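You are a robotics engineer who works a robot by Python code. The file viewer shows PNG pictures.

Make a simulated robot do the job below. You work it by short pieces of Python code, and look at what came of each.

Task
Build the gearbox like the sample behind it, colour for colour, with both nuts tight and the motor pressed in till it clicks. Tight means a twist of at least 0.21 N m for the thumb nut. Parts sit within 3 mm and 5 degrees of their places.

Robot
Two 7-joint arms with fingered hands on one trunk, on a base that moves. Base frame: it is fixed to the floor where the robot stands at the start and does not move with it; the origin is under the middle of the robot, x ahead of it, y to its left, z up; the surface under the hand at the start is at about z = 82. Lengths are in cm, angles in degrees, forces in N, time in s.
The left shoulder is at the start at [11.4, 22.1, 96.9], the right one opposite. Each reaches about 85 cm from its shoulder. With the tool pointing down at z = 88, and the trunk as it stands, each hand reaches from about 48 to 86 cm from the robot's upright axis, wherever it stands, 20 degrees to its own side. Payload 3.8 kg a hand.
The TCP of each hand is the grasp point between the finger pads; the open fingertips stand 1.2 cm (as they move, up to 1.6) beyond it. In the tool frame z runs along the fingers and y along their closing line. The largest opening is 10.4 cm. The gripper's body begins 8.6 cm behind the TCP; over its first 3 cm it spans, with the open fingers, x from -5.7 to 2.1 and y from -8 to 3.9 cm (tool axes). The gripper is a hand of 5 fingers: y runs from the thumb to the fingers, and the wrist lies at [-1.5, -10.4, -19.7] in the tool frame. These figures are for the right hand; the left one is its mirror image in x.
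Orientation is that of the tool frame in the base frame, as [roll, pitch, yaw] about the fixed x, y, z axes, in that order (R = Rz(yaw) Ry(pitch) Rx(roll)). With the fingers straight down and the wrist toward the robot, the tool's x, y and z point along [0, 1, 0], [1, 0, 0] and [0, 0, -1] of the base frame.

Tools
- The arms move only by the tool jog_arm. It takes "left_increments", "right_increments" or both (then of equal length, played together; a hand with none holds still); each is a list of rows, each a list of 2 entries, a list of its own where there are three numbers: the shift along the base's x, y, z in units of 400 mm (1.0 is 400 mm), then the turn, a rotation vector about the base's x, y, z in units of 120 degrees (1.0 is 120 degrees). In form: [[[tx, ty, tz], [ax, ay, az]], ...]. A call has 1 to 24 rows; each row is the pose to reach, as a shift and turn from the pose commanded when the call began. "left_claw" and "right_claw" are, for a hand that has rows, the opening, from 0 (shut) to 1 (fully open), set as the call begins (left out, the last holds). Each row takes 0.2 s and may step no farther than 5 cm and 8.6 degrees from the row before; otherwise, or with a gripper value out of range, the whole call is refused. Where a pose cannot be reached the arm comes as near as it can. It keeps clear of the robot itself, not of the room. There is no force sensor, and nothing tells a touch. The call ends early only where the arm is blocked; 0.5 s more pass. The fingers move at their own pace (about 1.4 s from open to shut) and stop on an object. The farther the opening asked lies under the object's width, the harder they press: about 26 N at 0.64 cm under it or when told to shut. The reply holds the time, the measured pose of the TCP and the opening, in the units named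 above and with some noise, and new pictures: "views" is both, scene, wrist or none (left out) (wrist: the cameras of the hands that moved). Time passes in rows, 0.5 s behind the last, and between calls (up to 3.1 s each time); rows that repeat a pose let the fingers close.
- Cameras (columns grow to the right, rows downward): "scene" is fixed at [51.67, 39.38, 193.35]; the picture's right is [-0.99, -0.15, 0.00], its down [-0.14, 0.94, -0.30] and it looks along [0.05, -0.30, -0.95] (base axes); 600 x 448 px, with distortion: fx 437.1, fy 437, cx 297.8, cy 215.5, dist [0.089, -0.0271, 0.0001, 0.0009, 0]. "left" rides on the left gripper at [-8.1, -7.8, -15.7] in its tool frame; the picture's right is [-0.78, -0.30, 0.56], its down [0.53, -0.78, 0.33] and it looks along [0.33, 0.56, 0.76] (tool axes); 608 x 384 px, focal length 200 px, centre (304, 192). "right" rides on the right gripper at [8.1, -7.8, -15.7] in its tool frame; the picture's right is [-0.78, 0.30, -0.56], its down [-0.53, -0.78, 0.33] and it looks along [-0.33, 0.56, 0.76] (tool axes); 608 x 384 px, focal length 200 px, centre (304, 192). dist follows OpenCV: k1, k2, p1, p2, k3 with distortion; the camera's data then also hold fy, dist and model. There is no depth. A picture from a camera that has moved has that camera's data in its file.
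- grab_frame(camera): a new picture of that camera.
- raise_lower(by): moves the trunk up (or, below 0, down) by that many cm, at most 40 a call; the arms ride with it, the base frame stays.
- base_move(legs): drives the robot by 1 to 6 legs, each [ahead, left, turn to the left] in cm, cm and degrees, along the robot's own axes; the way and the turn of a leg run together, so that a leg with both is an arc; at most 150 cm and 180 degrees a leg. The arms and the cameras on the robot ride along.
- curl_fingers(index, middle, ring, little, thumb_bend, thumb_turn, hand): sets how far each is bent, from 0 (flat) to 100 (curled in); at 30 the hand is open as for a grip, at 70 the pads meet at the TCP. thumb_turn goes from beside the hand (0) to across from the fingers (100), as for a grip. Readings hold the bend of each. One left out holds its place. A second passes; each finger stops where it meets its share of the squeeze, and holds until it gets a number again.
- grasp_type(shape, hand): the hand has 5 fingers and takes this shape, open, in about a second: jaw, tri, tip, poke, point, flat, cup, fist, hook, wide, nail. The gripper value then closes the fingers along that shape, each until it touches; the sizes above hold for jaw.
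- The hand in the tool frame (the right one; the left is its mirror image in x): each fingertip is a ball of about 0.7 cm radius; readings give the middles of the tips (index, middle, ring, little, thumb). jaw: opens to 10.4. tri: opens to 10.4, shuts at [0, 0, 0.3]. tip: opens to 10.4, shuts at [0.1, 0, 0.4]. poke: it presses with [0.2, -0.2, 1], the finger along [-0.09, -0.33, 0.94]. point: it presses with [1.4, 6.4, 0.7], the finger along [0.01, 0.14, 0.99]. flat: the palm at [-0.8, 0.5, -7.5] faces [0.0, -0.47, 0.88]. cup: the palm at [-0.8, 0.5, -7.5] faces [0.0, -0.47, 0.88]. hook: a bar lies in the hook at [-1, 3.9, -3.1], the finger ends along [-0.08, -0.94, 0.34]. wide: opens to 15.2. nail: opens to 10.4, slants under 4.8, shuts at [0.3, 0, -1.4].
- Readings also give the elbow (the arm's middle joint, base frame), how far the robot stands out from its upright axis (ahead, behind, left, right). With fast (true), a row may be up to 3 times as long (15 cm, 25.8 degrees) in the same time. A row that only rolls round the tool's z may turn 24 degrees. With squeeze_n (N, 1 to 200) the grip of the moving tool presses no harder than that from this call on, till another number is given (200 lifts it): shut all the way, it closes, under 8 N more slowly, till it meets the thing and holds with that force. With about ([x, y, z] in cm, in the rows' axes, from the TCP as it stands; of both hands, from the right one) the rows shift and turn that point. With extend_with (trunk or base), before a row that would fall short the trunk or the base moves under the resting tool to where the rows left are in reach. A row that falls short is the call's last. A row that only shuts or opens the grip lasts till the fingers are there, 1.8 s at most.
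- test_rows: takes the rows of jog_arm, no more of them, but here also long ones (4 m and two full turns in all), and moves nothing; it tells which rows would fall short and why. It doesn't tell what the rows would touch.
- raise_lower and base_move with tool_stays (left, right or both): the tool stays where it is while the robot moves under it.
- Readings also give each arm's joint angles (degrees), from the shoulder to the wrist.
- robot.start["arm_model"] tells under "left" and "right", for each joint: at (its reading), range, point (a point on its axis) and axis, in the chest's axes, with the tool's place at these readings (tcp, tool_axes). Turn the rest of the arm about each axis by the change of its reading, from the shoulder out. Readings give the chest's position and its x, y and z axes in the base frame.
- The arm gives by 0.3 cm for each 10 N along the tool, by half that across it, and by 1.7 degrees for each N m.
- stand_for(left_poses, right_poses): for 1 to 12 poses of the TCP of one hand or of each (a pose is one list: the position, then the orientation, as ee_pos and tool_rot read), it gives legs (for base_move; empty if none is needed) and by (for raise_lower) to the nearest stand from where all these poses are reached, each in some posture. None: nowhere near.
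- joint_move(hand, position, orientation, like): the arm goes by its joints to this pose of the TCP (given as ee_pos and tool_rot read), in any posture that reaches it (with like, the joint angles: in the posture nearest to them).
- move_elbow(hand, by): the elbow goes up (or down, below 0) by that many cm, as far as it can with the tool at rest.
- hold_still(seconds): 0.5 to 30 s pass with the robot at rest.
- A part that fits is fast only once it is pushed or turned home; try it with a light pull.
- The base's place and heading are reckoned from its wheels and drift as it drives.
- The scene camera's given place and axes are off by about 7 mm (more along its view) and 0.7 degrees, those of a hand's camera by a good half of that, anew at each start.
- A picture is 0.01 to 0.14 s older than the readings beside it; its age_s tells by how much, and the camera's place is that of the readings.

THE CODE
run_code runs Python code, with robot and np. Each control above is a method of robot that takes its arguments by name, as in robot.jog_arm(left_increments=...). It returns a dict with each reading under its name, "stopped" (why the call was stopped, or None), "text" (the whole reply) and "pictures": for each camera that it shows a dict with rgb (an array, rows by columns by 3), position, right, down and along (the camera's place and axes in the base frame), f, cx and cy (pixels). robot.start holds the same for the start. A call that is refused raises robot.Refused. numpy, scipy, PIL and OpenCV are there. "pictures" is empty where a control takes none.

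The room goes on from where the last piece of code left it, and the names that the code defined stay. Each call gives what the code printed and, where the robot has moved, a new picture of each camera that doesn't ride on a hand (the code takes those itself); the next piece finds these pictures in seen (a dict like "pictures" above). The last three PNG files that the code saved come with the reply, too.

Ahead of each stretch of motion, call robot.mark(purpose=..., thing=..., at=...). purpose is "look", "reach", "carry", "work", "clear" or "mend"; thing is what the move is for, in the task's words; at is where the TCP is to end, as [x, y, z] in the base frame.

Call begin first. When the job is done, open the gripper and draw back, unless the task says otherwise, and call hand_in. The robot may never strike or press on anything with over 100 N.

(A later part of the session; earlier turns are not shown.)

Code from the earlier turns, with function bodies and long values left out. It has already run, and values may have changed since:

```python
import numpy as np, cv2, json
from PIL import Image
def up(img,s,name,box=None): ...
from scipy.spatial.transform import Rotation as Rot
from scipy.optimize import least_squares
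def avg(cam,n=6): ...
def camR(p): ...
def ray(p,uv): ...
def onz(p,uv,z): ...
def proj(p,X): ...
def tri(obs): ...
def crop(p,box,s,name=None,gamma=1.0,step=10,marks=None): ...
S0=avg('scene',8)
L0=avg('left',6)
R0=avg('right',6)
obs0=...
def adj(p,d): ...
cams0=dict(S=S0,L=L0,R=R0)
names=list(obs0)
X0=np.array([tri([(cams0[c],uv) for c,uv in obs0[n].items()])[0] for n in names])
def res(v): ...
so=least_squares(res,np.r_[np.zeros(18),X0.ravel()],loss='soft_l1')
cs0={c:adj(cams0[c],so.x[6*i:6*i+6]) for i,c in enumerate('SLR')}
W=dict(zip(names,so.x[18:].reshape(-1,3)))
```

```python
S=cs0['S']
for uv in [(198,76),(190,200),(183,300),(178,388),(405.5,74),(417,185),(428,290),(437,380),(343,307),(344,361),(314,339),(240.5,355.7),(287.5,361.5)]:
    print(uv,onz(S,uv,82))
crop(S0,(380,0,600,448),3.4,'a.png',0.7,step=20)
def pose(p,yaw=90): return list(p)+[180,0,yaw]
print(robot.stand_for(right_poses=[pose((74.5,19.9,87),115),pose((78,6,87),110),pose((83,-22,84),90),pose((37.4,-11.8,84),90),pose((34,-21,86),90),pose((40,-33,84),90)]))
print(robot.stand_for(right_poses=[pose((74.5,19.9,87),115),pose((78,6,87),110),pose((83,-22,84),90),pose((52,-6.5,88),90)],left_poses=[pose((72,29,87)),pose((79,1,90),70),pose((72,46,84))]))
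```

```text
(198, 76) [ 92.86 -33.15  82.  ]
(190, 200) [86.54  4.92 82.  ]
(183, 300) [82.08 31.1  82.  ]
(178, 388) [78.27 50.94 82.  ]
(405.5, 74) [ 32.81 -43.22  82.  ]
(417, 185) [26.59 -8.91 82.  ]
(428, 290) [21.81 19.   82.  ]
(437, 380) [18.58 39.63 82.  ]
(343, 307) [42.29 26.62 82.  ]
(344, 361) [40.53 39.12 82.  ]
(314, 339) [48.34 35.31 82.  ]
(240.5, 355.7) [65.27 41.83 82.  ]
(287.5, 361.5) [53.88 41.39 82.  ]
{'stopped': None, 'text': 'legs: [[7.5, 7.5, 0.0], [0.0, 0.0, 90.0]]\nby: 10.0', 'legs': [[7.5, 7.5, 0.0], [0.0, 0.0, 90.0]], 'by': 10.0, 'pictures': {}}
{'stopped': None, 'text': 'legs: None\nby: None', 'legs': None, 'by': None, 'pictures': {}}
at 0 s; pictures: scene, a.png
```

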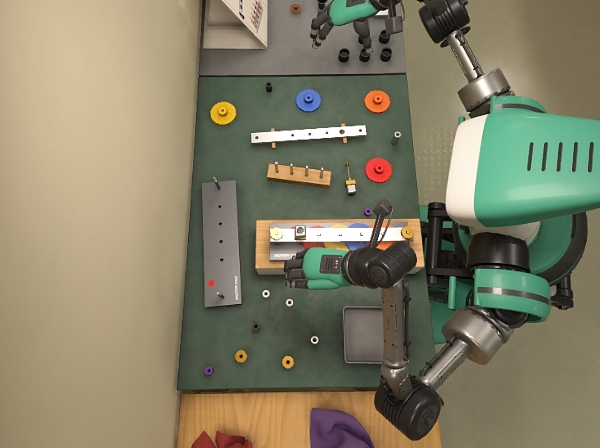

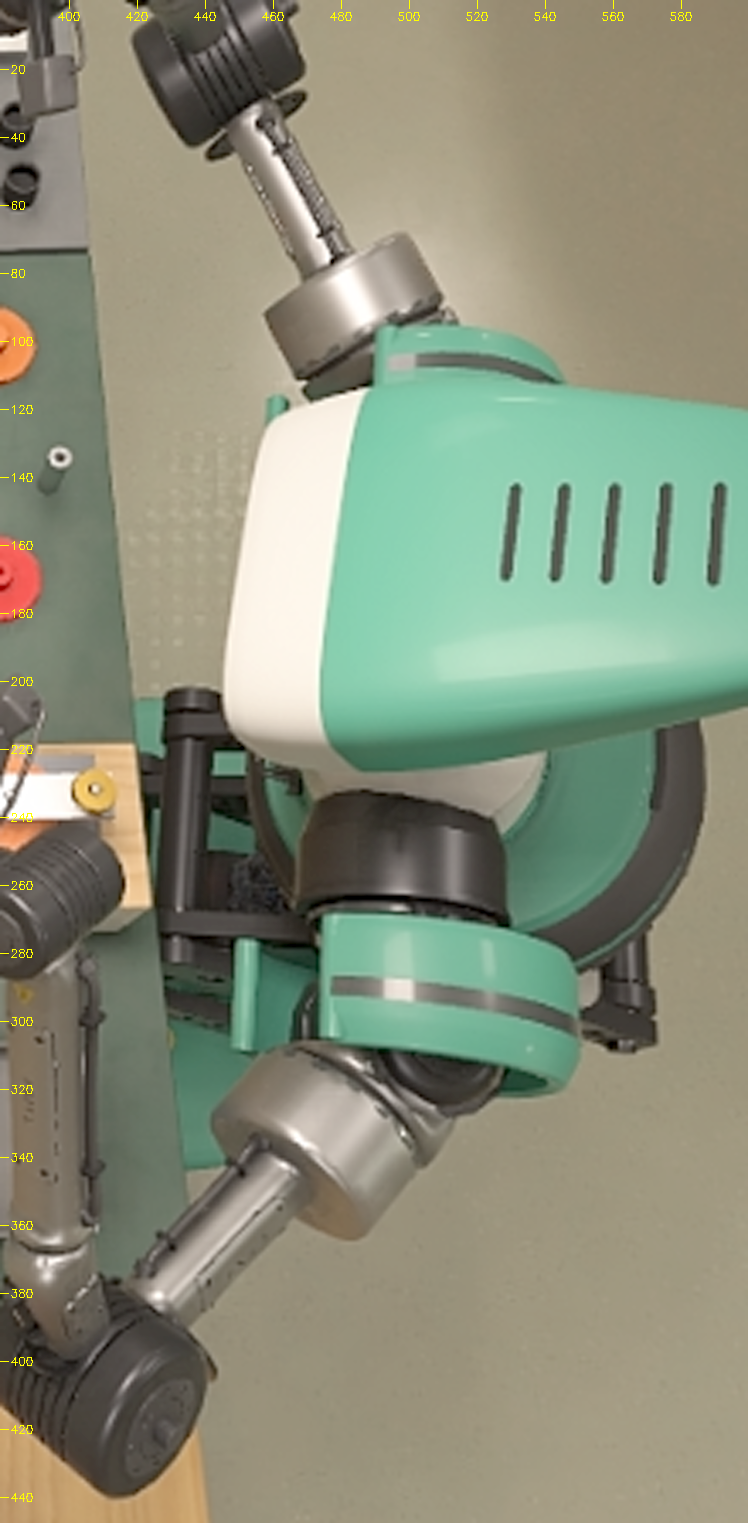

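```python
import time
t=time.time()
rs=[robot.grab_frame(camera='right') for i in range(8)]
print(time.time()-t, rs[0].keys()); print(rs[0]['text'])
print(np.std([r['pictures']['right']['position'] for r in rs],0)*10, np.std([r['pictures']['right']['along'] for r in rs],0)*1000)
AM=robot.start['arm_model']
def fk(h,q):
    m=AM[h]; R=np.eye(3); t=np.zeros(3); pts=[]; axs=[]
    for i in range(7):
        p=R@np.array(m['point'][i])+t; a=R@np.array(m['axis'][i]); a/=np.linalg.norm(a)
        pts.append(p); axs.append(a)
        Ri=Rot.from_rotvec(a*np.radians(q[i]-m['at'][i])).as_matrix()
        R=Ri@R; t=Ri@(t-p)+p
    return R@np.array(m['tcp'])+t, R@np.array(m['tool_axes']).T, np.array(pts), np.array(axs)
Cp=np.array(robot.start['chest position']); Cr=np.array(robot.start['chest axes']).T
for h in ('left','right'):
    p,R,pts,_=fk(h,AM[h]['at']); print(Cp+Cr@p); print(Cr@R); print(Cp+pts@Cr.T)
print(robot.test_rows(right_increments=[[[(78-52.3)/40,(6+26.4)/40,(87-112.45)/40],[0,0,25/120]]])['text'])
print(robot.test_rows(right_increments=[[[(74.5-52.3)/40,(20+26.4)/40,(87-112.45)/40],[0,0,25/120]]])['text'])
print(robot.test_rows(right_increments=[[[(37.4-52.3)/40,(-11.8+26.4)/40,(84-112.45)/40],[0,0,45/120]]])['text'])
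print(robot.test_rows(right_increments=[[[(83-52.3)/40,(-22.4+26.4)/40,(84-112.45)/40],[0,0,0/120]]])['text'])
```

```text
4.555486679077148 dict_keys(['stopped', 'text', 'taken', 'pictures'])
taken
[0. 0. 0.] [0. 0. 0.]
[ 49.69  22.36 106.52]
[[-0.  1.  0.]
 [ 1.  0.  0.]
 [ 0. -0. -1.]]
[[ 11.36  15.29  96.92]
 [ 11.36  22.19  96.92]
 [ 16.52  29.22  97.82]
 [ 29.88  44.34 102.22]
 [ 34.29  39.   110.64]
 [ 39.25  23.85 126.24]
 [ 42.55  23.85 121.85]]
[ 52.23 -26.35 112.47]
[[ 0.  1. -0.]
 [ 1. -0. -0.]
 [-0. -0. -1.]]
[[ 11.36 -15.13  96.92]
 [ 11.36 -22.03  96.92]
 [ 16.45 -28.87  98.92]
 [ 29.39 -43.37 105.93]
 [ 34.57 -39.91 114.89]
 [ 41.79 -27.85 132.19]
 [ 45.11 -27.85 127.8 ]]
right hand would fall short: row 1 (row 1: joint 7 at its end (1 is at the shoulder); short by 0.8 cm and 1.0 degrees; the last pose is in reach with the trunk moved by -5.0 cm; with extend_with the robot looks for a place from which the rows are in reach)
right fingertips at the last pose, as now bent (base frame): [[83.0, 9.0, 86.7], [83.8, 7.5, 86.6], [84.5, 5.9, 87.0], [85.0, 4.5, 88.9], [72.6, 3.5, 86.8]]
right hand would fall short: row 1 (row 1: joint 2 at its end (1 is at the shoulder); short by 5.4 cm and 2.0 degrees; no clear posture reaches the last pose from here; it does with the base 7.1 cm ahead and 7.1 to the left; it does with the tool turned by [13.0, -27.0, 0.0] degrees about the base axes; with extend_with the robot looks for a place from which the rows are in reach)
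right fingertips at the last pose, as now bent (base frame): [[79.5, 23.0, 86.7], [80.3, 21.5, 86.6], [81.0, 19.9, 87.0], [81.5, 18.5, 88.9], [69.1, 17.5, 86.8]]
right hand would fall short: row 1 (row 1: joint 4 at its end (1 is at the shoulder); short by 7.4 cm and 10.0 degrees; the last pose is in reach with the trunk moved by 15.0 cm; with extend_with the robot looks for a place from which the rows are in reach)
right fingertips at the last pose, as now bent (base frame): [[41.1, -7.3, 83.7], [42.3, -8.4, 83.6], [43.5, -9.6, 84.0], [44.5, -10.8, 85.9], [33.2, -16.0, 83.8]]
every row is in reach
right fingertips at the last pose, as now bent (base frame): [[88.8, -21.8, 83.7], [88.9, -23.5, 83.6], [88.9, -25.2, 84.0], [88.7, -26.7, 85.9], [77.1, -22.4, 83.8]]
at 0 s; pictures: scene
```

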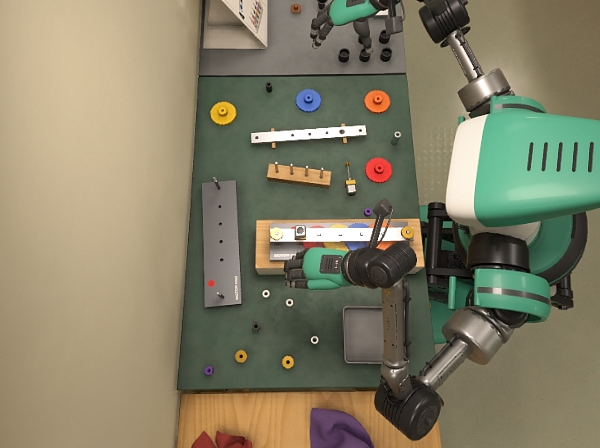

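```python
def Rdown(yaw):  # yaw: 0 = wrist toward -x
    return Rot.from_euler('z',yaw,degrees=True).as_matrix()@np.array([[0,1,0],[1,0,0],[0,0,-1.]])
def rv(R): return Rot.from_matrix(R).as_rotvec()
def ik(h,p,R,q0,cp,cr,iters=60,null=0.0):
    rng=np.array(AM[h]['range']); q=np.array(q0,float)
    pt=cr.T@(np.array(p)-cp); Rt=cr.T@R
    for it in range(iters):
        pp,RR,pts,ax=fk(h,q)
        e=np.r_[pt-pp,20*rv(Rt@RR.T)]
        J=np.vstack([np.cross(ax,pp-pts).T,20*ax.T])
        mid=rng.mean(1); half=(rng[:,1]-rng[:,0])/2; s=(q-mid)/half
        g=-null*s**7*0.2 if it<iters-12 else np.zeros(7)
        w=np.ones(7)
        for k in range(2):
            Jw=J*w; Ji=Jw.T@np.linalg.inv(Jw@Jw.T+1.0*np.eye(6))
            dq=Ji@e+(np.eye(7)-Ji@Jw)@(g*w)
            at=((q<=rng[:,0]+1e-6)&(dq<0))|((q>=rng[:,1]-1e-6)&(dq>0))
            if not at.any(): break
            w=np.where(at,0,w)
        dq=dq*min(1,0.25/max(1e-9,np.abs(dq).max()))
        q=np.clip(q+np.degrees(dq),rng[:,0],rng[:,1])
        if null==0 and np.linalg.norm(e)<0.01: break
    pp,RR,pts,ax=fk(h,q); err=np.linalg.norm(np.r_[pt-pp,20*rv(Rt@RR.T)])
    marg=np.minimum(q-rng[:,0],rng[:,1]-q)
    return q,err,marg,cp+pts@cr.T
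def chest(bx,by,bth):
    Rz=Rot.from_euler('z',bth,degrees=True).as_matrix(); return np.array([bx,by,0])+Rz@Cp,Rz@Cr
T={'right':[('h1',(74.5,19.9,85.5)),('h1hi',(74.5,19.9,97)),('h4',(78,5.9,87)),('stR',(79.3,.85,90)),('yel',(83.1,-22.4,83.5)),('sh4',(52.7,-6.5,88.5)),('red',(37.4,-11.8,83.5)),('ora',(40,-33,83.5)),('tube',(34,-21,85.5))],
   'left':[('h2',(75.7,15.2,87)),('h3',(76.9,10.6,88)),('stR',(79.3,.85,91)),('stL',(72.2,29,90)),('w2',(55.8,27.6,82.6)),('tube',(48.3,35.3,85.5)),('purL',(71.8,46,83.3))]}
def scan(b,yaws=(-45,-30,-15,0,15,30,45,60,75,90)):
    cp,cr=chest(*b); print('stand',b,yaws)
    for h in T:
        for n,p in T[h]:
            out=[]
            for y in yaws:
                y=y if h=='right' else -y+20
                q,err,m,pts=ik(h,p,Rdown(y),AM[h]['at'],cp,cr,iters=45,null=1)
                out.append('   --    ' if err>0.1 else '%3.0f(%d)%4.0f'%(m.min(),m.argmin()+1,pts[3][2]))
            print(h[0],n.ljust(5),'|'.join(o.ljust(10) for o in out))
t=time.time(); scan((5,6,10)); print(time.time()-t)
```

```text
stand (5, 6, 10) (-45, -30, -15, 0, 15, 30, 45, 60, 75, 90)
r h1      7(2) 102| 19(2) 104| 26(2) 104| 32(2) 103| 37(2) 102| 29(7) 101|  8(7) 100|   --     |   --     |   --     
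r h1hi     --     |  9(2) 108| 20(2) 108| 27(2) 108| 32(2) 107| 21(7) 106|  2(7) 105|   --     |   --     |   --     
r h4     19(6) 105| 25(6) 105| 31(6) 103| 37(6) 102| 34(7) 101| 15(7) 100|   --     |   --     |   --     |   --     
r stR    19(6) 106| 24(6) 105| 30(6) 104| 36(6) 103| 27(7) 102|  7(7) 101|   --     |   --     |   --     |   --     
r yel    31(6) 100| 37(6)  99| 36(7)  98| 17(7)  98|   --     |   --     |   --     |   --     |   --     |   --     
r sh4     5(6) 109|  6(4) 106|  3(4) 102|  1(4)  99|  2(4)  98|  4(4)  98|  8(4)  98|   --     |   --     |   --     
r red      --     |   --     |   --     |   --     |   --     |   --     |   --     |   --     |   --     |   --     
r ora      --     |   --     |   --     |   --     |   --     |   --     |   --     |   --     |   --     |   --     
r tube     --     |   --     |   --     |   --     |   --     |   --     |   --     |   --     |   --     |   --     
l h2       --     | 13(2) 102| 22(2) 102| 28(2) 100| 32(2)  99| 34(2)  98| 35(2)  97| 33(2)  97| 29(2)  98| 17(4) 100
l h3       --     |   --     |  8(2) 102| 16(2) 101| 22(2) 100| 25(2)  99| 26(2)  99| 24(2)  99| 17(2) 100|   --     
l stR      --     |   --     |   --     |   --     |   --     |   --     |   --     |   --     |   --     |   --     
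l stL    14(6) 106| 18(6) 105| 23(6) 103| 28(6) 101| 33(6)  99| 37(6)  98| 38(6)  97| 36(6)  97| 32(6)  97| 25(6)  99
l w2     14(6) 109| 16(6) 106| 19(6) 103| 19(4)  99| 18(4)  96| 19(4)  94| 22(4)  93| 26(4)  92| 32(4)  91| 36(6)  91
l tube    8(6) 107|  9(4) 104|  6(4) 100|  4(4)  97|  5(4)  96|  7(4)  96| 11(4)  96| 17(4)  96| 22(4)  95| 29(4)  94
l purL   19(6)  99| 25(6)  97| 32(6)  96| 38(6)  95| 42(6)  94| 44(6)  94| 42(6)  94| 36(6)  94| 28(6)  96|   --     
9.278900861740112
at 0 s; pictures: none, as the robot has not moved
```

```python
QR=[133.07,51.36,-52.77,93.28,80.9,-110,36.7]
seed={'right':QR,'left':AM['left']['at']}
T['right']=[('h1',(74.5,19.9,85.5)),('mot',(73.5,24,95)),('h4',(78,5.9,87)),('stR',(79.3,.85,90)),('yel',(83.1,-22.4,83.5)),('sh4',(52.7,-6.5,88.5)),('bar',(58,-19,83.3)),('red',(37.4,-11.8,83.5)),('ora',(40,-33,83.5)),('tube',(34,-21,85.5))]
def scan(b,yr=(-45,-30,-15,0,15,30,45,60,75,90,104),yl=(45,30,15,0,-15,-30,-45,-60,-75),hands=('right','left'),cpr=None):
    cp,cr=chest(*b) if cpr is None else cpr; print('stand',b)
    for h in hands:
        ys=yr if h=='right' else yl
        print('       ','|'.join(str(y).center(10) for y in ys))
        for n,p in T[h]:
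            out=[]
            for y in ys:
                q,err,m,pts=ik(h,p,Rdown(y),seed[h],cp,cr,iters=45,null=1)
                out.append('   --    ' if err>0.1 else '%3.0f(%d)%4.0f'%(m.min(),m.argmin()+1,pts[3][2]))
            print(h[0],n.ljust(5),'|'.join(o.ljust(10) for o in out))
scan((5,3,8)); scan((4,2,10))
```

```text
stand (5, 3, 8)
           -45    |   -30    |   -15    |    0     |    15    |    30    |    45    |    60    |    75    |    90    |   104    
r h1       --     |  3(2) 101| 15(2) 101| 22(2) 100| 26(2)  99| 29(2)  98| 30(2)  98| 28(2)  97| 22(2)  98|   --     |   --     
r mot      --     |   --     |   --     |  4(2) 105| 12(2) 105| 16(2) 104| 16(2) 104| 11(2) 104|   --     |   --     |   --     
r h4     16(6) 103| 22(6) 103| 27(6) 101| 33(6) 100| 38(6)  98| 42(6)  97| 43(6)  97| 41(6)  97| 35(6)  98| 10(4) 101|   --     
r stR    16(6) 105| 21(6) 104| 27(6) 102| 32(6) 101| 37(6)  99| 40(6)  99| 40(6)  98| 37(6)  98| 30(6) 100|   --     |   --     
r yel    26(6)  98| 32(6)  97| 39(6)  96| 44(6)  96| 47(6)  95| 45(6)  95| 39(6)  96| 19(4)  98|   --     |   --     |   --     
r sh4     8(6) 111| 10(4) 108|  7(4) 105|  4(4) 102|  4(4)  99|  6(4)  98|  9(4)  97| 14(4)  96| 19(4)  95| 25(4)  95| 28(6)  95
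r bar     8(6) 100|  9(4)  98|  8(4)  97|  8(4)  97| 11(4)  98| 15(4)  98| 20(4)  98| 26(4)  97| 32(4)  96| 32(6)  95| 23(6)  95
r red      --     |   --     |   --     |   --     |   --     |   --     |   --     |   --     |   --     |   --     |   --     
r ora      --     |   --     |   --     |   --     |   --     |  3(4)  91|  7(2)  93| 12(2)  94| 17(4)  96| 21(4)  98| 18(6) 100
r tube     --     |   --     |   --     |   --     |   --     |   --     |   --     |   --     |   --     |   --     |   --     
            45    |    30    |    15    |    0     |   -15    |   -30    |   -45    |   -60    |   -75    
l h2     20(6) 102| 25(6) 101| 31(6) 100| 36(6)  98| 40(6)  97| 42(2)  96| 40(2)  96| 35(2)  97| 19(4) 100
l h3     14(2) 102| 22(2) 102| 28(2) 101| 32(2)  99| 34(2)  98| 34(2)  98| 31(2)  98| 25(2)  99|   --     
l stR      --     |   --     |   --     |  0(2) 103|  6(2) 103|   --     |   --     |   --     |   --     
l stL    20(6) 104| 25(6) 101| 30(6)  99| 34(6)  98| 37(6)  97| 37(6)  97| 34(6)  97| 28(6)  98| 20(6) 100
l w2     16(6) 103| 18(4)  99| 16(4)  96| 16(4)  94| 18(4)  94| 22(4)  93| 28(4)  92| 34(4)  92| 33(6)  92
l tube    6(4) 100|  4(4)  97|  4(4)  97|  6(4)  98| 10(4)  98| 15(4)  98| 20(4)  97| 26(4)  96| 31(6)  95
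l purL   28(6)  96| 35(6)  95| 41(6)  94| 44(6)  94| 43(6)  94| 39(6)  94| 32(6)  95|  9(4) 100|   --     
stand (4, 2, 10)
           -45    |   -30    |   -15    |    0     |    15    |    30    |    45    |    60    |    75    |    90    |   104    
r h1       --     |  0(2) 101| 15(2) 101| 22(2) 100| 27(2)  99| 30(2)  98| 30(2)  98| 28(2)  98| 22(2)  99|   --     |   --     
r mot      --     |   --     |   --     |  0(2) 105| 12(2) 105| 16(2) 104| 16(2) 104|  7(2) 105|   --     |   --     |   --     
r h4     16(6) 103| 21(6) 102| 27(6) 101| 33(6) 100| 38(6)  98| 42(6)  97| 44(6)  97| 41(6)  97| 35(6)  98|   --     |   --     
r stR    16(6) 104| 21(6) 103| 27(6) 102| 32(6) 101| 37(6)  99| 40(6)  99| 40(6)  98| 37(6)  99| 30(6) 100|   --     |   --     
r yel    26(6)  98| 32(6)  97| 39(6)  96| 44(6)  96| 47(6)  95| 45(6)  95| 40(6)  96| 14(4)  99|   --     |   --     |   --     
r sh4     8(6) 111| 10(6) 108|  8(4) 105|  5(4) 101|  5(4)  99|  7(4)  98| 10(4)  97| 14(4)  96| 20(4)  96| 26(4)  95| 28(6)  95
r bar     7(6) 100| 10(4)  98|  9(4)  97|  9(4)  97| 11(4)  98| 15(4)  98| 20(4)  98| 26(4)  98| 33(4)  97| 33(6)  96| 24(6)  95
r red      --     |   --     |   --     |   --     |   --     |   --     |   --     |   --     |   --     |   --     |   --     
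r ora      --     |   --     |   --     |   --     |   --     |  2(2)  91|  6(2)  92| 11(2)  94| 16(2)  96| 21(4)  98| 19(6) 100
r tube     --     |   --     |   --     |   --     |   --     |   --     |   --     |   --     |   --     |   --     |   --     
            45    |    30    |    15    |    0     |   -15    |   -30    |   -45    |   -60    |   -75    
l h2     21(2) 102| 27(6) 101| 33(6)  99| 37(2)  98| 38(2)  97| 37(2)  97| 34(2)  97| 27(2)  99|   --     
l h3      4(2) 102| 17(2) 102| 23(2) 101| 27(2)  99| 29(2)  99| 28(2)  98| 25(2)  99|   --     |   --     
l stR      --     |   --     |   --     |   --     |   --     |   --     |   --     |   --     |   --     
l stL    21(6) 103| 26(6) 101| 31(6)  99| 36(6)  98| 38(6)  97| 37(6)  97| 34(6)  97| 27(6)  99|   --     
l w2     17(6) 103| 21(6)  99| 20(4)  96| 20(4)  94| 23(4)  93| 27(4)  93| 32(4)  92| 38(6)  92| 32(6)  92
l tube   10(4) 100|  8(4)  97|  8(4)  97| 10(4)  97| 14(4)  97| 19(4)  97| 24(4)  96| 31(4)  95| 28(6)  94
l purL   30(6)  96| 37(6)  95| 42(6)  94| 44(6)  94| 43(6)  94| 39(6)  95| 27(4)  97|   --     |   --
at 0 s; pictures: none, as the robot has not moved
```

```python
ST={}
def upd(r):
    for k,v in r.items():
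        if k not in ('pictures','text'): ST[k]=v
    return r
upd(robot.start)
def Rm(h): return Rot.from_euler('xyz',ST[h+'_tool_rot'],degrees=True).as_matrix()
def Pm(h): return np.array(ST[h+'_ee_pos'],float)
def eul(R): return list(Rot.from_matrix(R).as_euler('xyz',degrees=True))
def show(h=None):
    for k in ([h] if h else ['left','right']):
        print(k,'pos',ST[k+'_ee_pos'],'rot',ST[k+'_tool_rot'],'open',ST[k+'_opening'],'q',ST[k+'_joint angles'],'elb',ST[k+'_elbow'])
    print('t',ST['time_s'],'stopped',ST['stopped'],'chest',ST['chest position'],'base',ST['robot x, y, heading'])
robot.mark(purpose='reach',thing='shafts in the rack and the base plate',at=[60,-15,112])
r=upd(robot.base_move(legs=[[5,2.5,8]])); print(r['text'])
```

```text
time_s: 1.7
left_ee_pos: [50.83, 31.51, 106.47]
left_tool_rot: [-180.0, 0.0, 97.8]
left_opening: 10.35
left_shape: jaw
left_bend: [30.0, 30.0, 30.0, 30.0, 30.0, 97.0]
left_fingertips: [[-0.62, 5.75, 0.25], [1.06, 5.9, 0.44], [2.81, 6.16, 0.07], [4.34, 5.73, -1.9], [0.05, -5.92, 0.16]]
left_joint angles: [121.5, 53.3, -46.1, 110.0, 81.4, -115.2, 48.7]
left_elbow: [28.58, 50.78, 102.04]
right_ee_pos: [60.21, -16.29, 112.37]
right_tool_rot: [180.0, 0.0, 97.8]
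right_opening: 10.36
right_shape: jaw
right_bend: [30.0, 30.0, 30.0, 30.0, 30.0, 97.0]
right_fingertips: [[0.55, 5.81, 0.27], [-1.15, 5.9, 0.36], [-2.87, 5.84, 0.05], [-4.25, 5.72, -1.85], [-0.02, -5.9, 0.21]]
right_joint angles: [133.0, 51.4, -52.8, 93.3, -99.1, 115.1, -143.3]
right_elbow: [39.87, -35.93, 105.6]
trunk travel left (down, up): [-7.5, 38.1]
robot x, y, heading: [4.85, 2.81, 7.9]
stands out: [59.9, 36.6, 52.1, 51.3]
chest position: [12.34, 3.85, 98.36]
chest axes: [[0.921, 0.1269, -0.3684], [-0.1364, 0.9907, 0.0003], [0.365, 0.05, 0.9297]]
at 2 s; pictures: scene
```

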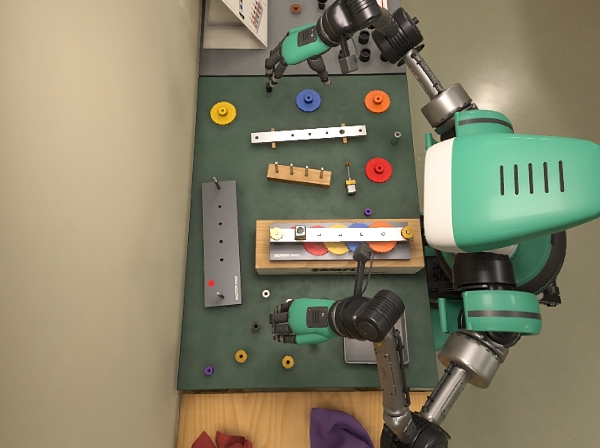

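```python
S1=avg('scene',6);L1=avg('left',5);R1=avg('right',5)
print(L1['position'],R1['position'])
crop(S1,(245,195,435,285),7,'a.png',0.8)
crop(L1,(0,0,608,384),2.5,'b.png',0.8,step=20)
crop(R1,(0,0,608,384),2.5,'c.png',0.8,step=20)
```

```text
[ 44.43  22.42 122.13] [ 51.2   -9.27 128.08]
at 2 s; pictures: a.png, b.png, c.png
```

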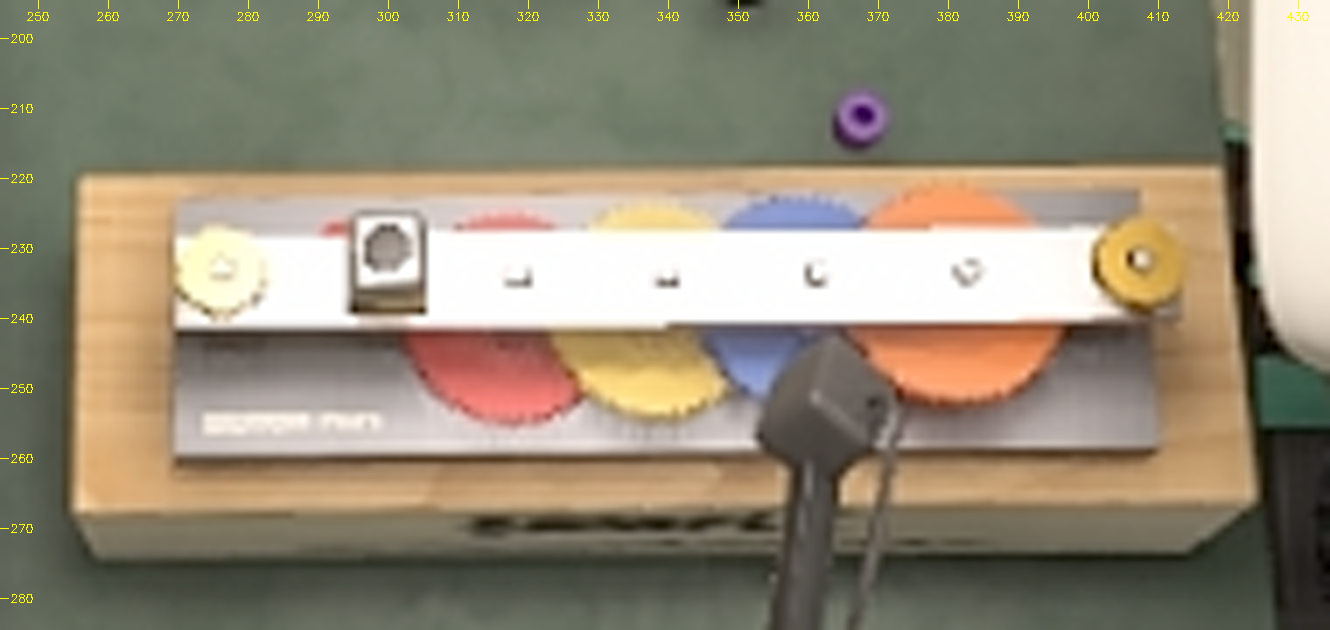

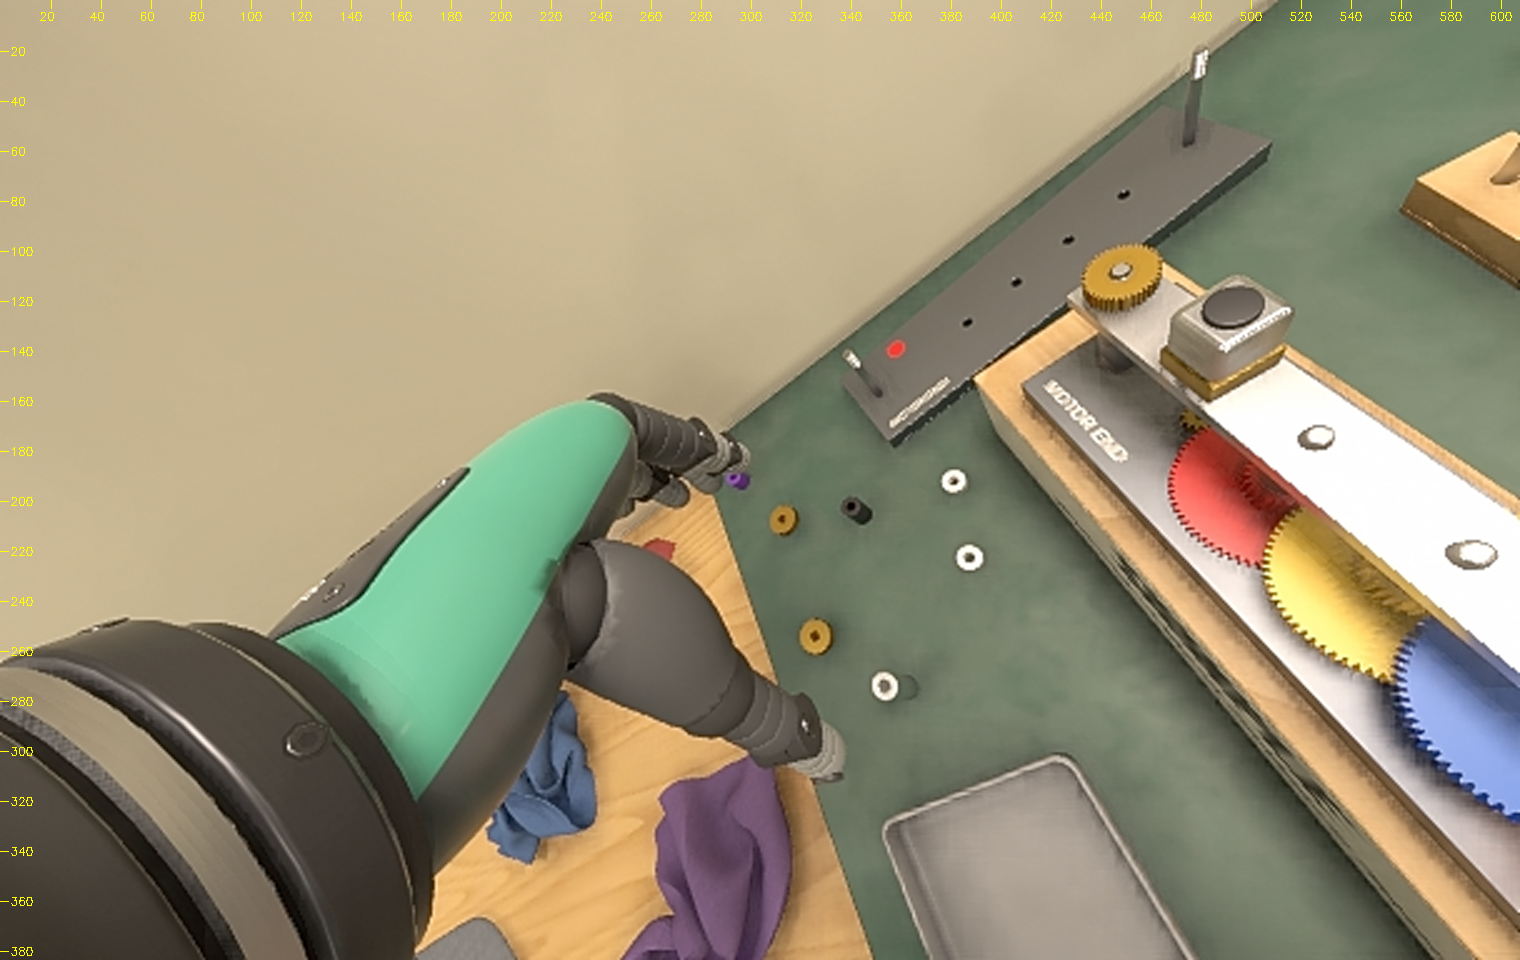

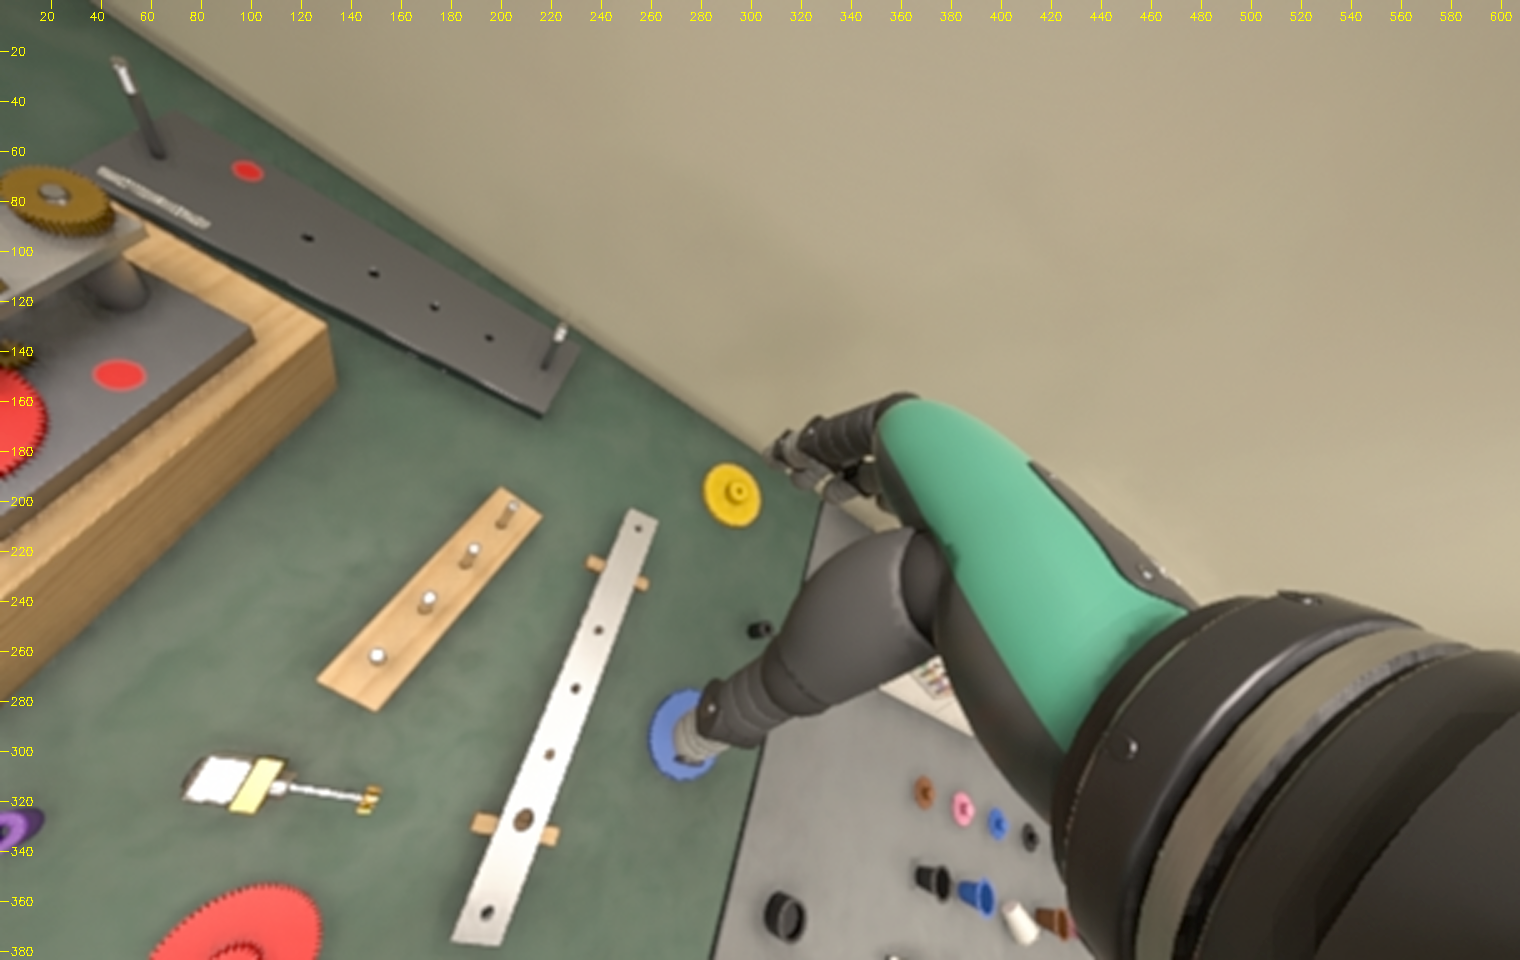

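```python
def CP(): return np.array(ST['chest position']),np.array(ST['chest axes']).T
cp,cr=CP()
q0=np.array(ST['right_joint angles'])
for tgt,y in [((63,-9,102),60),((64,-7,99),60),((62,-12,108),45)]:
    q1,err,m,pts=ik('right',tgt,Rdown(y),QR,cp,cr,iters=80,null=1); print(tgt,q1,err,m.min())
    for s in np.linspace(0,1,11):
        p,R,pts,_=fk('right',q0+(q1-q0)*s); p=cp+cr@p;R=cr@R
        a=Pm('right');b=np.array(tgt); u=np.clip((p-a)@(b-a)/((b-a)@(b-a)),0,1)
        print('  ',p,'cam',p+R@[8.1,-7.8,-15.7],'off %.1f'%np.linalg.norm(p-a-u*(b-a)))
```

```text
(63, -9, 102) [125.12  55.4  -65.48  92.66 106.99 -88.3   -7.92] 3.117221088040885e-14 26.701581862305886
   [ 60.1  -16.26 112.41] cam [ 51.28  -9.31 128.12] off 0.1
   [ 58.3   -6.   114.62] cam [ 50.42  -8.37 132.09] off 10.1
   [ 53.98   1.28 121.  ] cam [ 51.11 -10.11 136.34] off 20.5
   [ 51.07   3.38 130.41] cam [ 54.52 -13.74 138.66] off 28.2
   [ 52.84   0.57 139.45] cam [ 59.83 -17.29 137.22] off 32.7
   [ 59.77  -4.79 144.08] cam [ 64.62 -18.94 131.87] off 33.7
   [ 69.16  -9.65 141.71] cam [ 66.38 -18.12 124.58] off 31.4
   [ 76.59 -11.9  132.68] cam [ 64.31 -15.69 118.27] off 26.5
   [ 78.27 -11.35 120.22] cam [ 59.74 -13.19 115.11] off 20.3
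   [ 73.07  -9.6  108.81] cam [ 55.05 -11.79 115.4 ] off 11.6
   [ 63.  -9. 102.] cam [ 52.09 -11.71 117.7 ] off 0.0
(64, -7, 99) [120.53  53.99 -64.91  94.44 103.74 -84.9   -6.83] 3.296612926769834e-14 30.0973337403598
   [ 60.1  -16.26 112.41] cam [ 51.28  -9.31 128.12] off 0.1
   [ 58.4   -5.96 114.21] cam [ 50.62  -8.16 131.75] off 9.9
   [ 54.2    1.48 120.07] cam [ 51.52  -9.6  135.66] off 20.1
   [ 51.4    3.98 128.96] cam [ 55.09 -12.84 137.69] off 27.6
   [ 53.21   1.76 137.64] cam [ 60.52 -16.04 136.01] off 31.8
   [ 60.15  -2.98 142.11] cam [ 65.37 -17.46 130.44] off 32.6
   [ 69.58  -7.4  139.72] cam [ 67.17 -16.55 122.89] off 30.2
   [ 77.12  -9.5  130.67] cam [ 65.13 -14.12 116.26] off 25.8
   [ 78.99  -9.07 118.04] cam [ 60.58 -11.6  112.76] off 20.6
   [ 73.98  -7.52 106.25] cam [ 55.96 -10.06 112.71] off 11.7
   [64. -7. 99.] cam [ 53.09  -9.71 114.7 ] off 0.0
(62, -12, 108) [135.91  55.87 -68.2   90.27 103.94 -94.03   5.1 ] 2.741927766527905e-14 20.97180630570203
   [ 60.1  -16.26 112.41] cam [ 51.28  -9.31 128.12] off 0.1
   [ 58.33  -5.98 115.48] cam [ 50.21  -8.52 132.82] off 10.1
   [ 53.89   1.19 122.72] cam [ 50.58 -10.58 137.67] off 21.1
   [ 50.67   2.93 132.82] cam [ 53.59 -14.58 140.41] off 29.6
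   [ 51.89  -0.47 142.39] cam [ 58.44 -18.37 139.3 ] off 34.9
   [ 58.15  -6.53 147.51] cam [ 62.72 -19.99 134.43] off 36.5
   [ 66.98 -12.05 145.75] cam [ 64.05 -18.93 127.94] off 34.3
   [ 74.17 -14.77 137.5 ] cam [ 61.82 -16.24 122.72] off 28.8
   [ 76.06 -14.47 125.81] cam [ 57.49 -13.58 120.61] off 20.9
   [ 71.45 -12.74 114.86] cam [ 53.32 -12.06 121.48] off 11.4
   [ 62. -12. 108.] cam [ 50.76 -11.79 123.7 ] off 0.0
at 2 s; pictures: none, as the robot has not moved
```

```python
from scipy.optimize import minimize
UV=np.array([[0.9857,0.1685],[-0.1685,0.9857]])
def seg(qa,qb,n=9):
    out=[]
    for s in np.linspace(0,1,n):
        p,R,pts,_=fk('right',qa+(qb-qa)*s); out.append((cp+cr@p,cr@R,cp+pts@cr.T))
    return out
def offline(o):
    a=o[0][0];b=o[-1][0]
    return max(np.linalg.norm(p-a-np.clip((p-a)@(b-a)/((b-a)@(b-a)+1e-9),0,1)*(b-a)) for p,_,_ in o)
tgt=np.array([63.5,-7.5,99.]); q1,err,m,pts=ik('right',tgt,Rdown(60),QR,cp,cr,iters=80,null=1)
def cost(qm):
    c=0
    for o in (seg(q0,qm),seg(qm,q1)):
        c+=sum(np.linalg.norm(o[i+1][0]-o[i][0]) for i in range(len(o)-1))
        c+=5*max(0,offline(o)-13)**2
        for p,R,pts in o:
            for x in (p,p+R@[8.1,-7.8,-15.7],pts[5],p+R@[-5,4,-5]):
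                c+=2*max(0,UV[0]@x[:2]-72)**2+2*max(0,98.5-x[2])**2+2*max(0,44-x[0])**2*(x[1]>-15)
                if x[1]>-2: c+=2*min(x[1]+2,max(0,112-x[2]))**2
            c+=2*max(0,94-pts[3][2])**2
    return c+0.15*np.abs(qm-q0)[:4].sum()+0.15*np.abs(qm-q1)[:4].sum()+0.1*(np.abs(qm-q0)+np.abs(qm-q1))[4:].sum()
rng=np.array(AM['right']['range'])
o=minimize(cost,(q0+q1)/2+[-25,0,0,0,0,0,0],method='Powell',bounds=[(a+10,b-10) for a,b in rng],options=dict(maxfev=1200))
qm=o.x; print(qm,o.fun)
for oo in (seg(q0,qm),seg(qm,q1)):
    print('off',offline(oo))
    for p,R,pts in oo: print('  ',p,'cam',p+R@[8.1,-7.8,-15.7],'wr',pts[5],'el',pts[3])
```

```text
[103.32  66.47 -57.53 111.79  33.64  37.3  -68.29] 258.2788795323434
off 14.91578620574501
   [ 60.1  -16.26 112.41] cam [ 51.28  -9.31 128.12] wr [ 49.98 -19.19 132.14] el [ 39.77 -36.25 105.89]
   [ 58.   -10.19 110.12] cam [ 51.14  -8.48 128.09] wr [ 51.5  -19.12 129.57] el [ 39.75 -36.9  104.47]
   [ 54.28  -4.96 109.63] cam [ 51.62  -8.49 128.43] wr [ 52.84 -19.06 126.93] el [ 39.59 -37.54 103.1 ]
   [ 50.18  -1.18 111.27] cam [ 53.17  -9.22 128.57] wr [ 53.96 -19.02 124.21] el [ 39.32 -38.17 101.79]
   [ 47.09   0.88 114.75] cam [ 55.83 -10.36 127.8 ] wr [ 54.89 -18.98 121.45] el [ 38.93 -38.8  100.55]
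   [ 46.16   1.32 119.17] cam [ 59.16 -11.48 125.51] wr [ 55.6  -18.96 118.66] el [ 38.44 -39.41  99.39]
   [ 47.94   0.54 123.21] cam [ 62.33 -12.21 121.44] wr [ 56.09 -18.94 115.85] el [ 37.85 -40.01  98.32]
   [ 52.2   -0.85 125.51] cam [ 64.37 -12.35 115.9 ] wr [ 56.37 -18.95 113.05] el [ 37.18 -40.6   97.34]
   [ 57.95  -2.23 125.03] cam [ 64.53 -11.91 109.66] wr [ 56.44 -18.97 110.27] el [ 36.43 -41.18  96.47]
off 16.00995437454775
   [ 57.95  -2.23 125.03] cam [ 64.53 -11.91 109.66] wr [ 56.44 -18.97 110.27] el [ 36.43 -41.18  96.47]
   [ 64.89  -3.11 125.04] cam [ 64.83 -12.23 108.01] wr [ 56.98 -18.82 111.23] el [ 37.02 -40.73  96.89]
   [ 70.73  -4.12 122.86] cam [ 64.   -12.17 106.65] wr [ 57.49 -18.66 112.22] el [ 37.59 -40.27  97.35]
   [ 74.81  -4.93 118.94] cam [ 62.27 -11.83 105.98] wr [ 57.95 -18.48 113.23] el [ 38.13 -39.81  97.86]
   [ 76.67  -5.42 113.99] cam [ 60.01 -11.34 106.23] wr [ 58.37 -18.27 114.28] el [ 38.64 -39.32  98.41]
   [ 76.17  -5.65 108.82] cam [ 57.63 -10.87 107.44] wr [ 58.74 -18.05 115.35] el [ 39.12 -38.83  99.01]
   [ 73.48  -5.86 104.21] cam [ 55.48 -10.5  109.45] wr [ 59.07 -17.81 116.45] el [ 39.56 -38.33  99.65]
   [ 69.03  -6.36 100.8 ] cam [ 53.78 -10.28 111.98] wr [ 59.36 -17.56 117.58] el [ 39.96 -37.82 100.32]
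   [63.5 -7.5 99. ] cam [ 52.59 -10.21 114.7 ] wr [ 59.59 -17.29 118.73] el [ 40.33 -37.3  101.04]
at 2 s; pictures: none, as the robot has not moved
```

```python
robot.mark(purpose='reach',thing='first shaft in the rack',at=list(tgt))
r=upd(robot.grasp_type(shape='tri',hand='right')); print(ST['right_fingertips'],ST['right_bend'])
pm,Rmid,_=seg(q0,qm)[-1]
r=upd(robot.joint_move(hand='right',position=[float(x) for x in pm],orientation=[float(x) for x in eul(Rmid)],like=[float(x) for x in qm])); show('right')
if np.abs(np.array(ST['right_joint angles'])-qm).max()<25:
    r=upd(robot.joint_move(hand='right',position=[float(x) for x in tgt],orientation=[180,0,150],like=[float(x) for x in q1])); show('right')
    R2=avg('right',5); crop(R2,(0,0,608,384),2.5,'c.png',0.8,step=20); print(R2['position'])
```

```text
[[0.87, 5.84, 0.24], [-0.9, 5.94, 0.36], [-2.51, -0.82, -4.96], [-3.68, -0.9, -5.63], [-0.02, -5.9, 0.21]] [31.0, 30.0, 92.0, 92.0, 30.0, 97.0]
Traceback (most recent call last):
  File "code13", line 5, in <module>
    r=upd(robot.joint_move(hand='right',position=[float(x) for x in pm],orientation=[float(x) for x in eul(Rmid)],like=[float(x) for x in qm])); show('right')
          ~~~~~~~~~~~~~~~~^^^^^^^^^^^^^^^^^^^^^^^^^^^^^^^^^^^^^^^^^^^^^^^^^^^^^^^^^^^^^^^^^^^^^^^^^^^^^^^^^^^^^^^^^^^^^^^^^^^^^^^^^^^^^^^^^^^^
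Refused: it found no way there; nothing moved
at 3 s; pictures: scene
```

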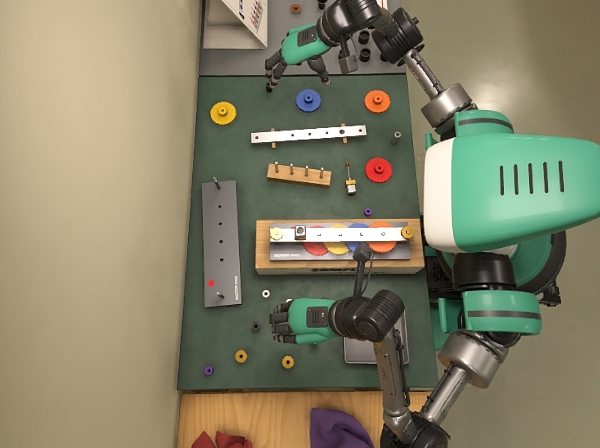

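```python
tg=np.array([60.,-12.,104.]); q1,err,m,pts=ik('right',tg,Rdown(60),QR,cp,cr,iters=80,null=1); print(q1)
robot.mark(purpose='reach',thing='first shaft in the rack',at=[float(x) for x in tg])
try:
    r=upd(robot.joint_move(hand='right',position=[float(x) for x in tg],orientation=[180,0,150],like=[float(x) for x in q1])); show('right')
except robot.Refused as e: print(e)
```

```text
[127.95  60.75 -64.32  95.99 110.87 -91.68  -7.68]
right pos [59.88, -11.93, 103.95] rot [-179.9, -0.1, 149.9] open 10.22 q [125.4, 60.2, -60.9, 96.2, 109.7, -92.8, -7.1] elb [38.12, -39.14, 102.23]
t 9.2 stopped None chest [12.37, 3.88, 98.33] base [4.84, 2.81, 7.9]
at 9 s; pictures: scene
```

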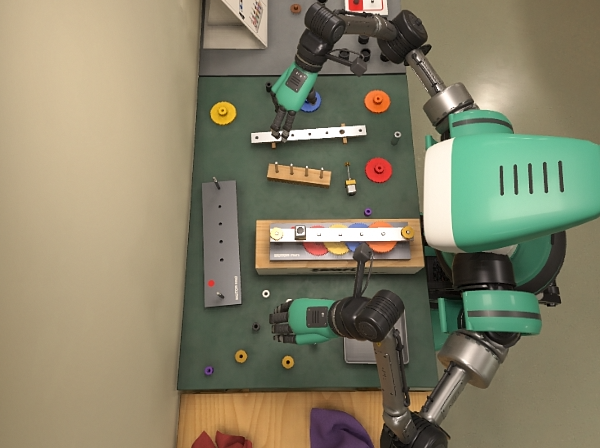

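```python
R2=avg('right',6); crop(R2,(0,0,608,384),2.5,'c.png',0.8,step=20); print(R2['position'],ST['right_fingertips'])
crop(R2,(0,90,240,384),5,'b.png',0.6,step=20)
```

```text
[ 49.01 -14.64 119.7 ] [[0.87, 5.84, 0.24], [-0.9, 5.94, 0.36], [-2.51, -0.67, -5.51], [-3.58, -0.8, -6.25], [-0.04, -6.01, 0.18]]
at 9 s; pictures: c.png, b.png
```

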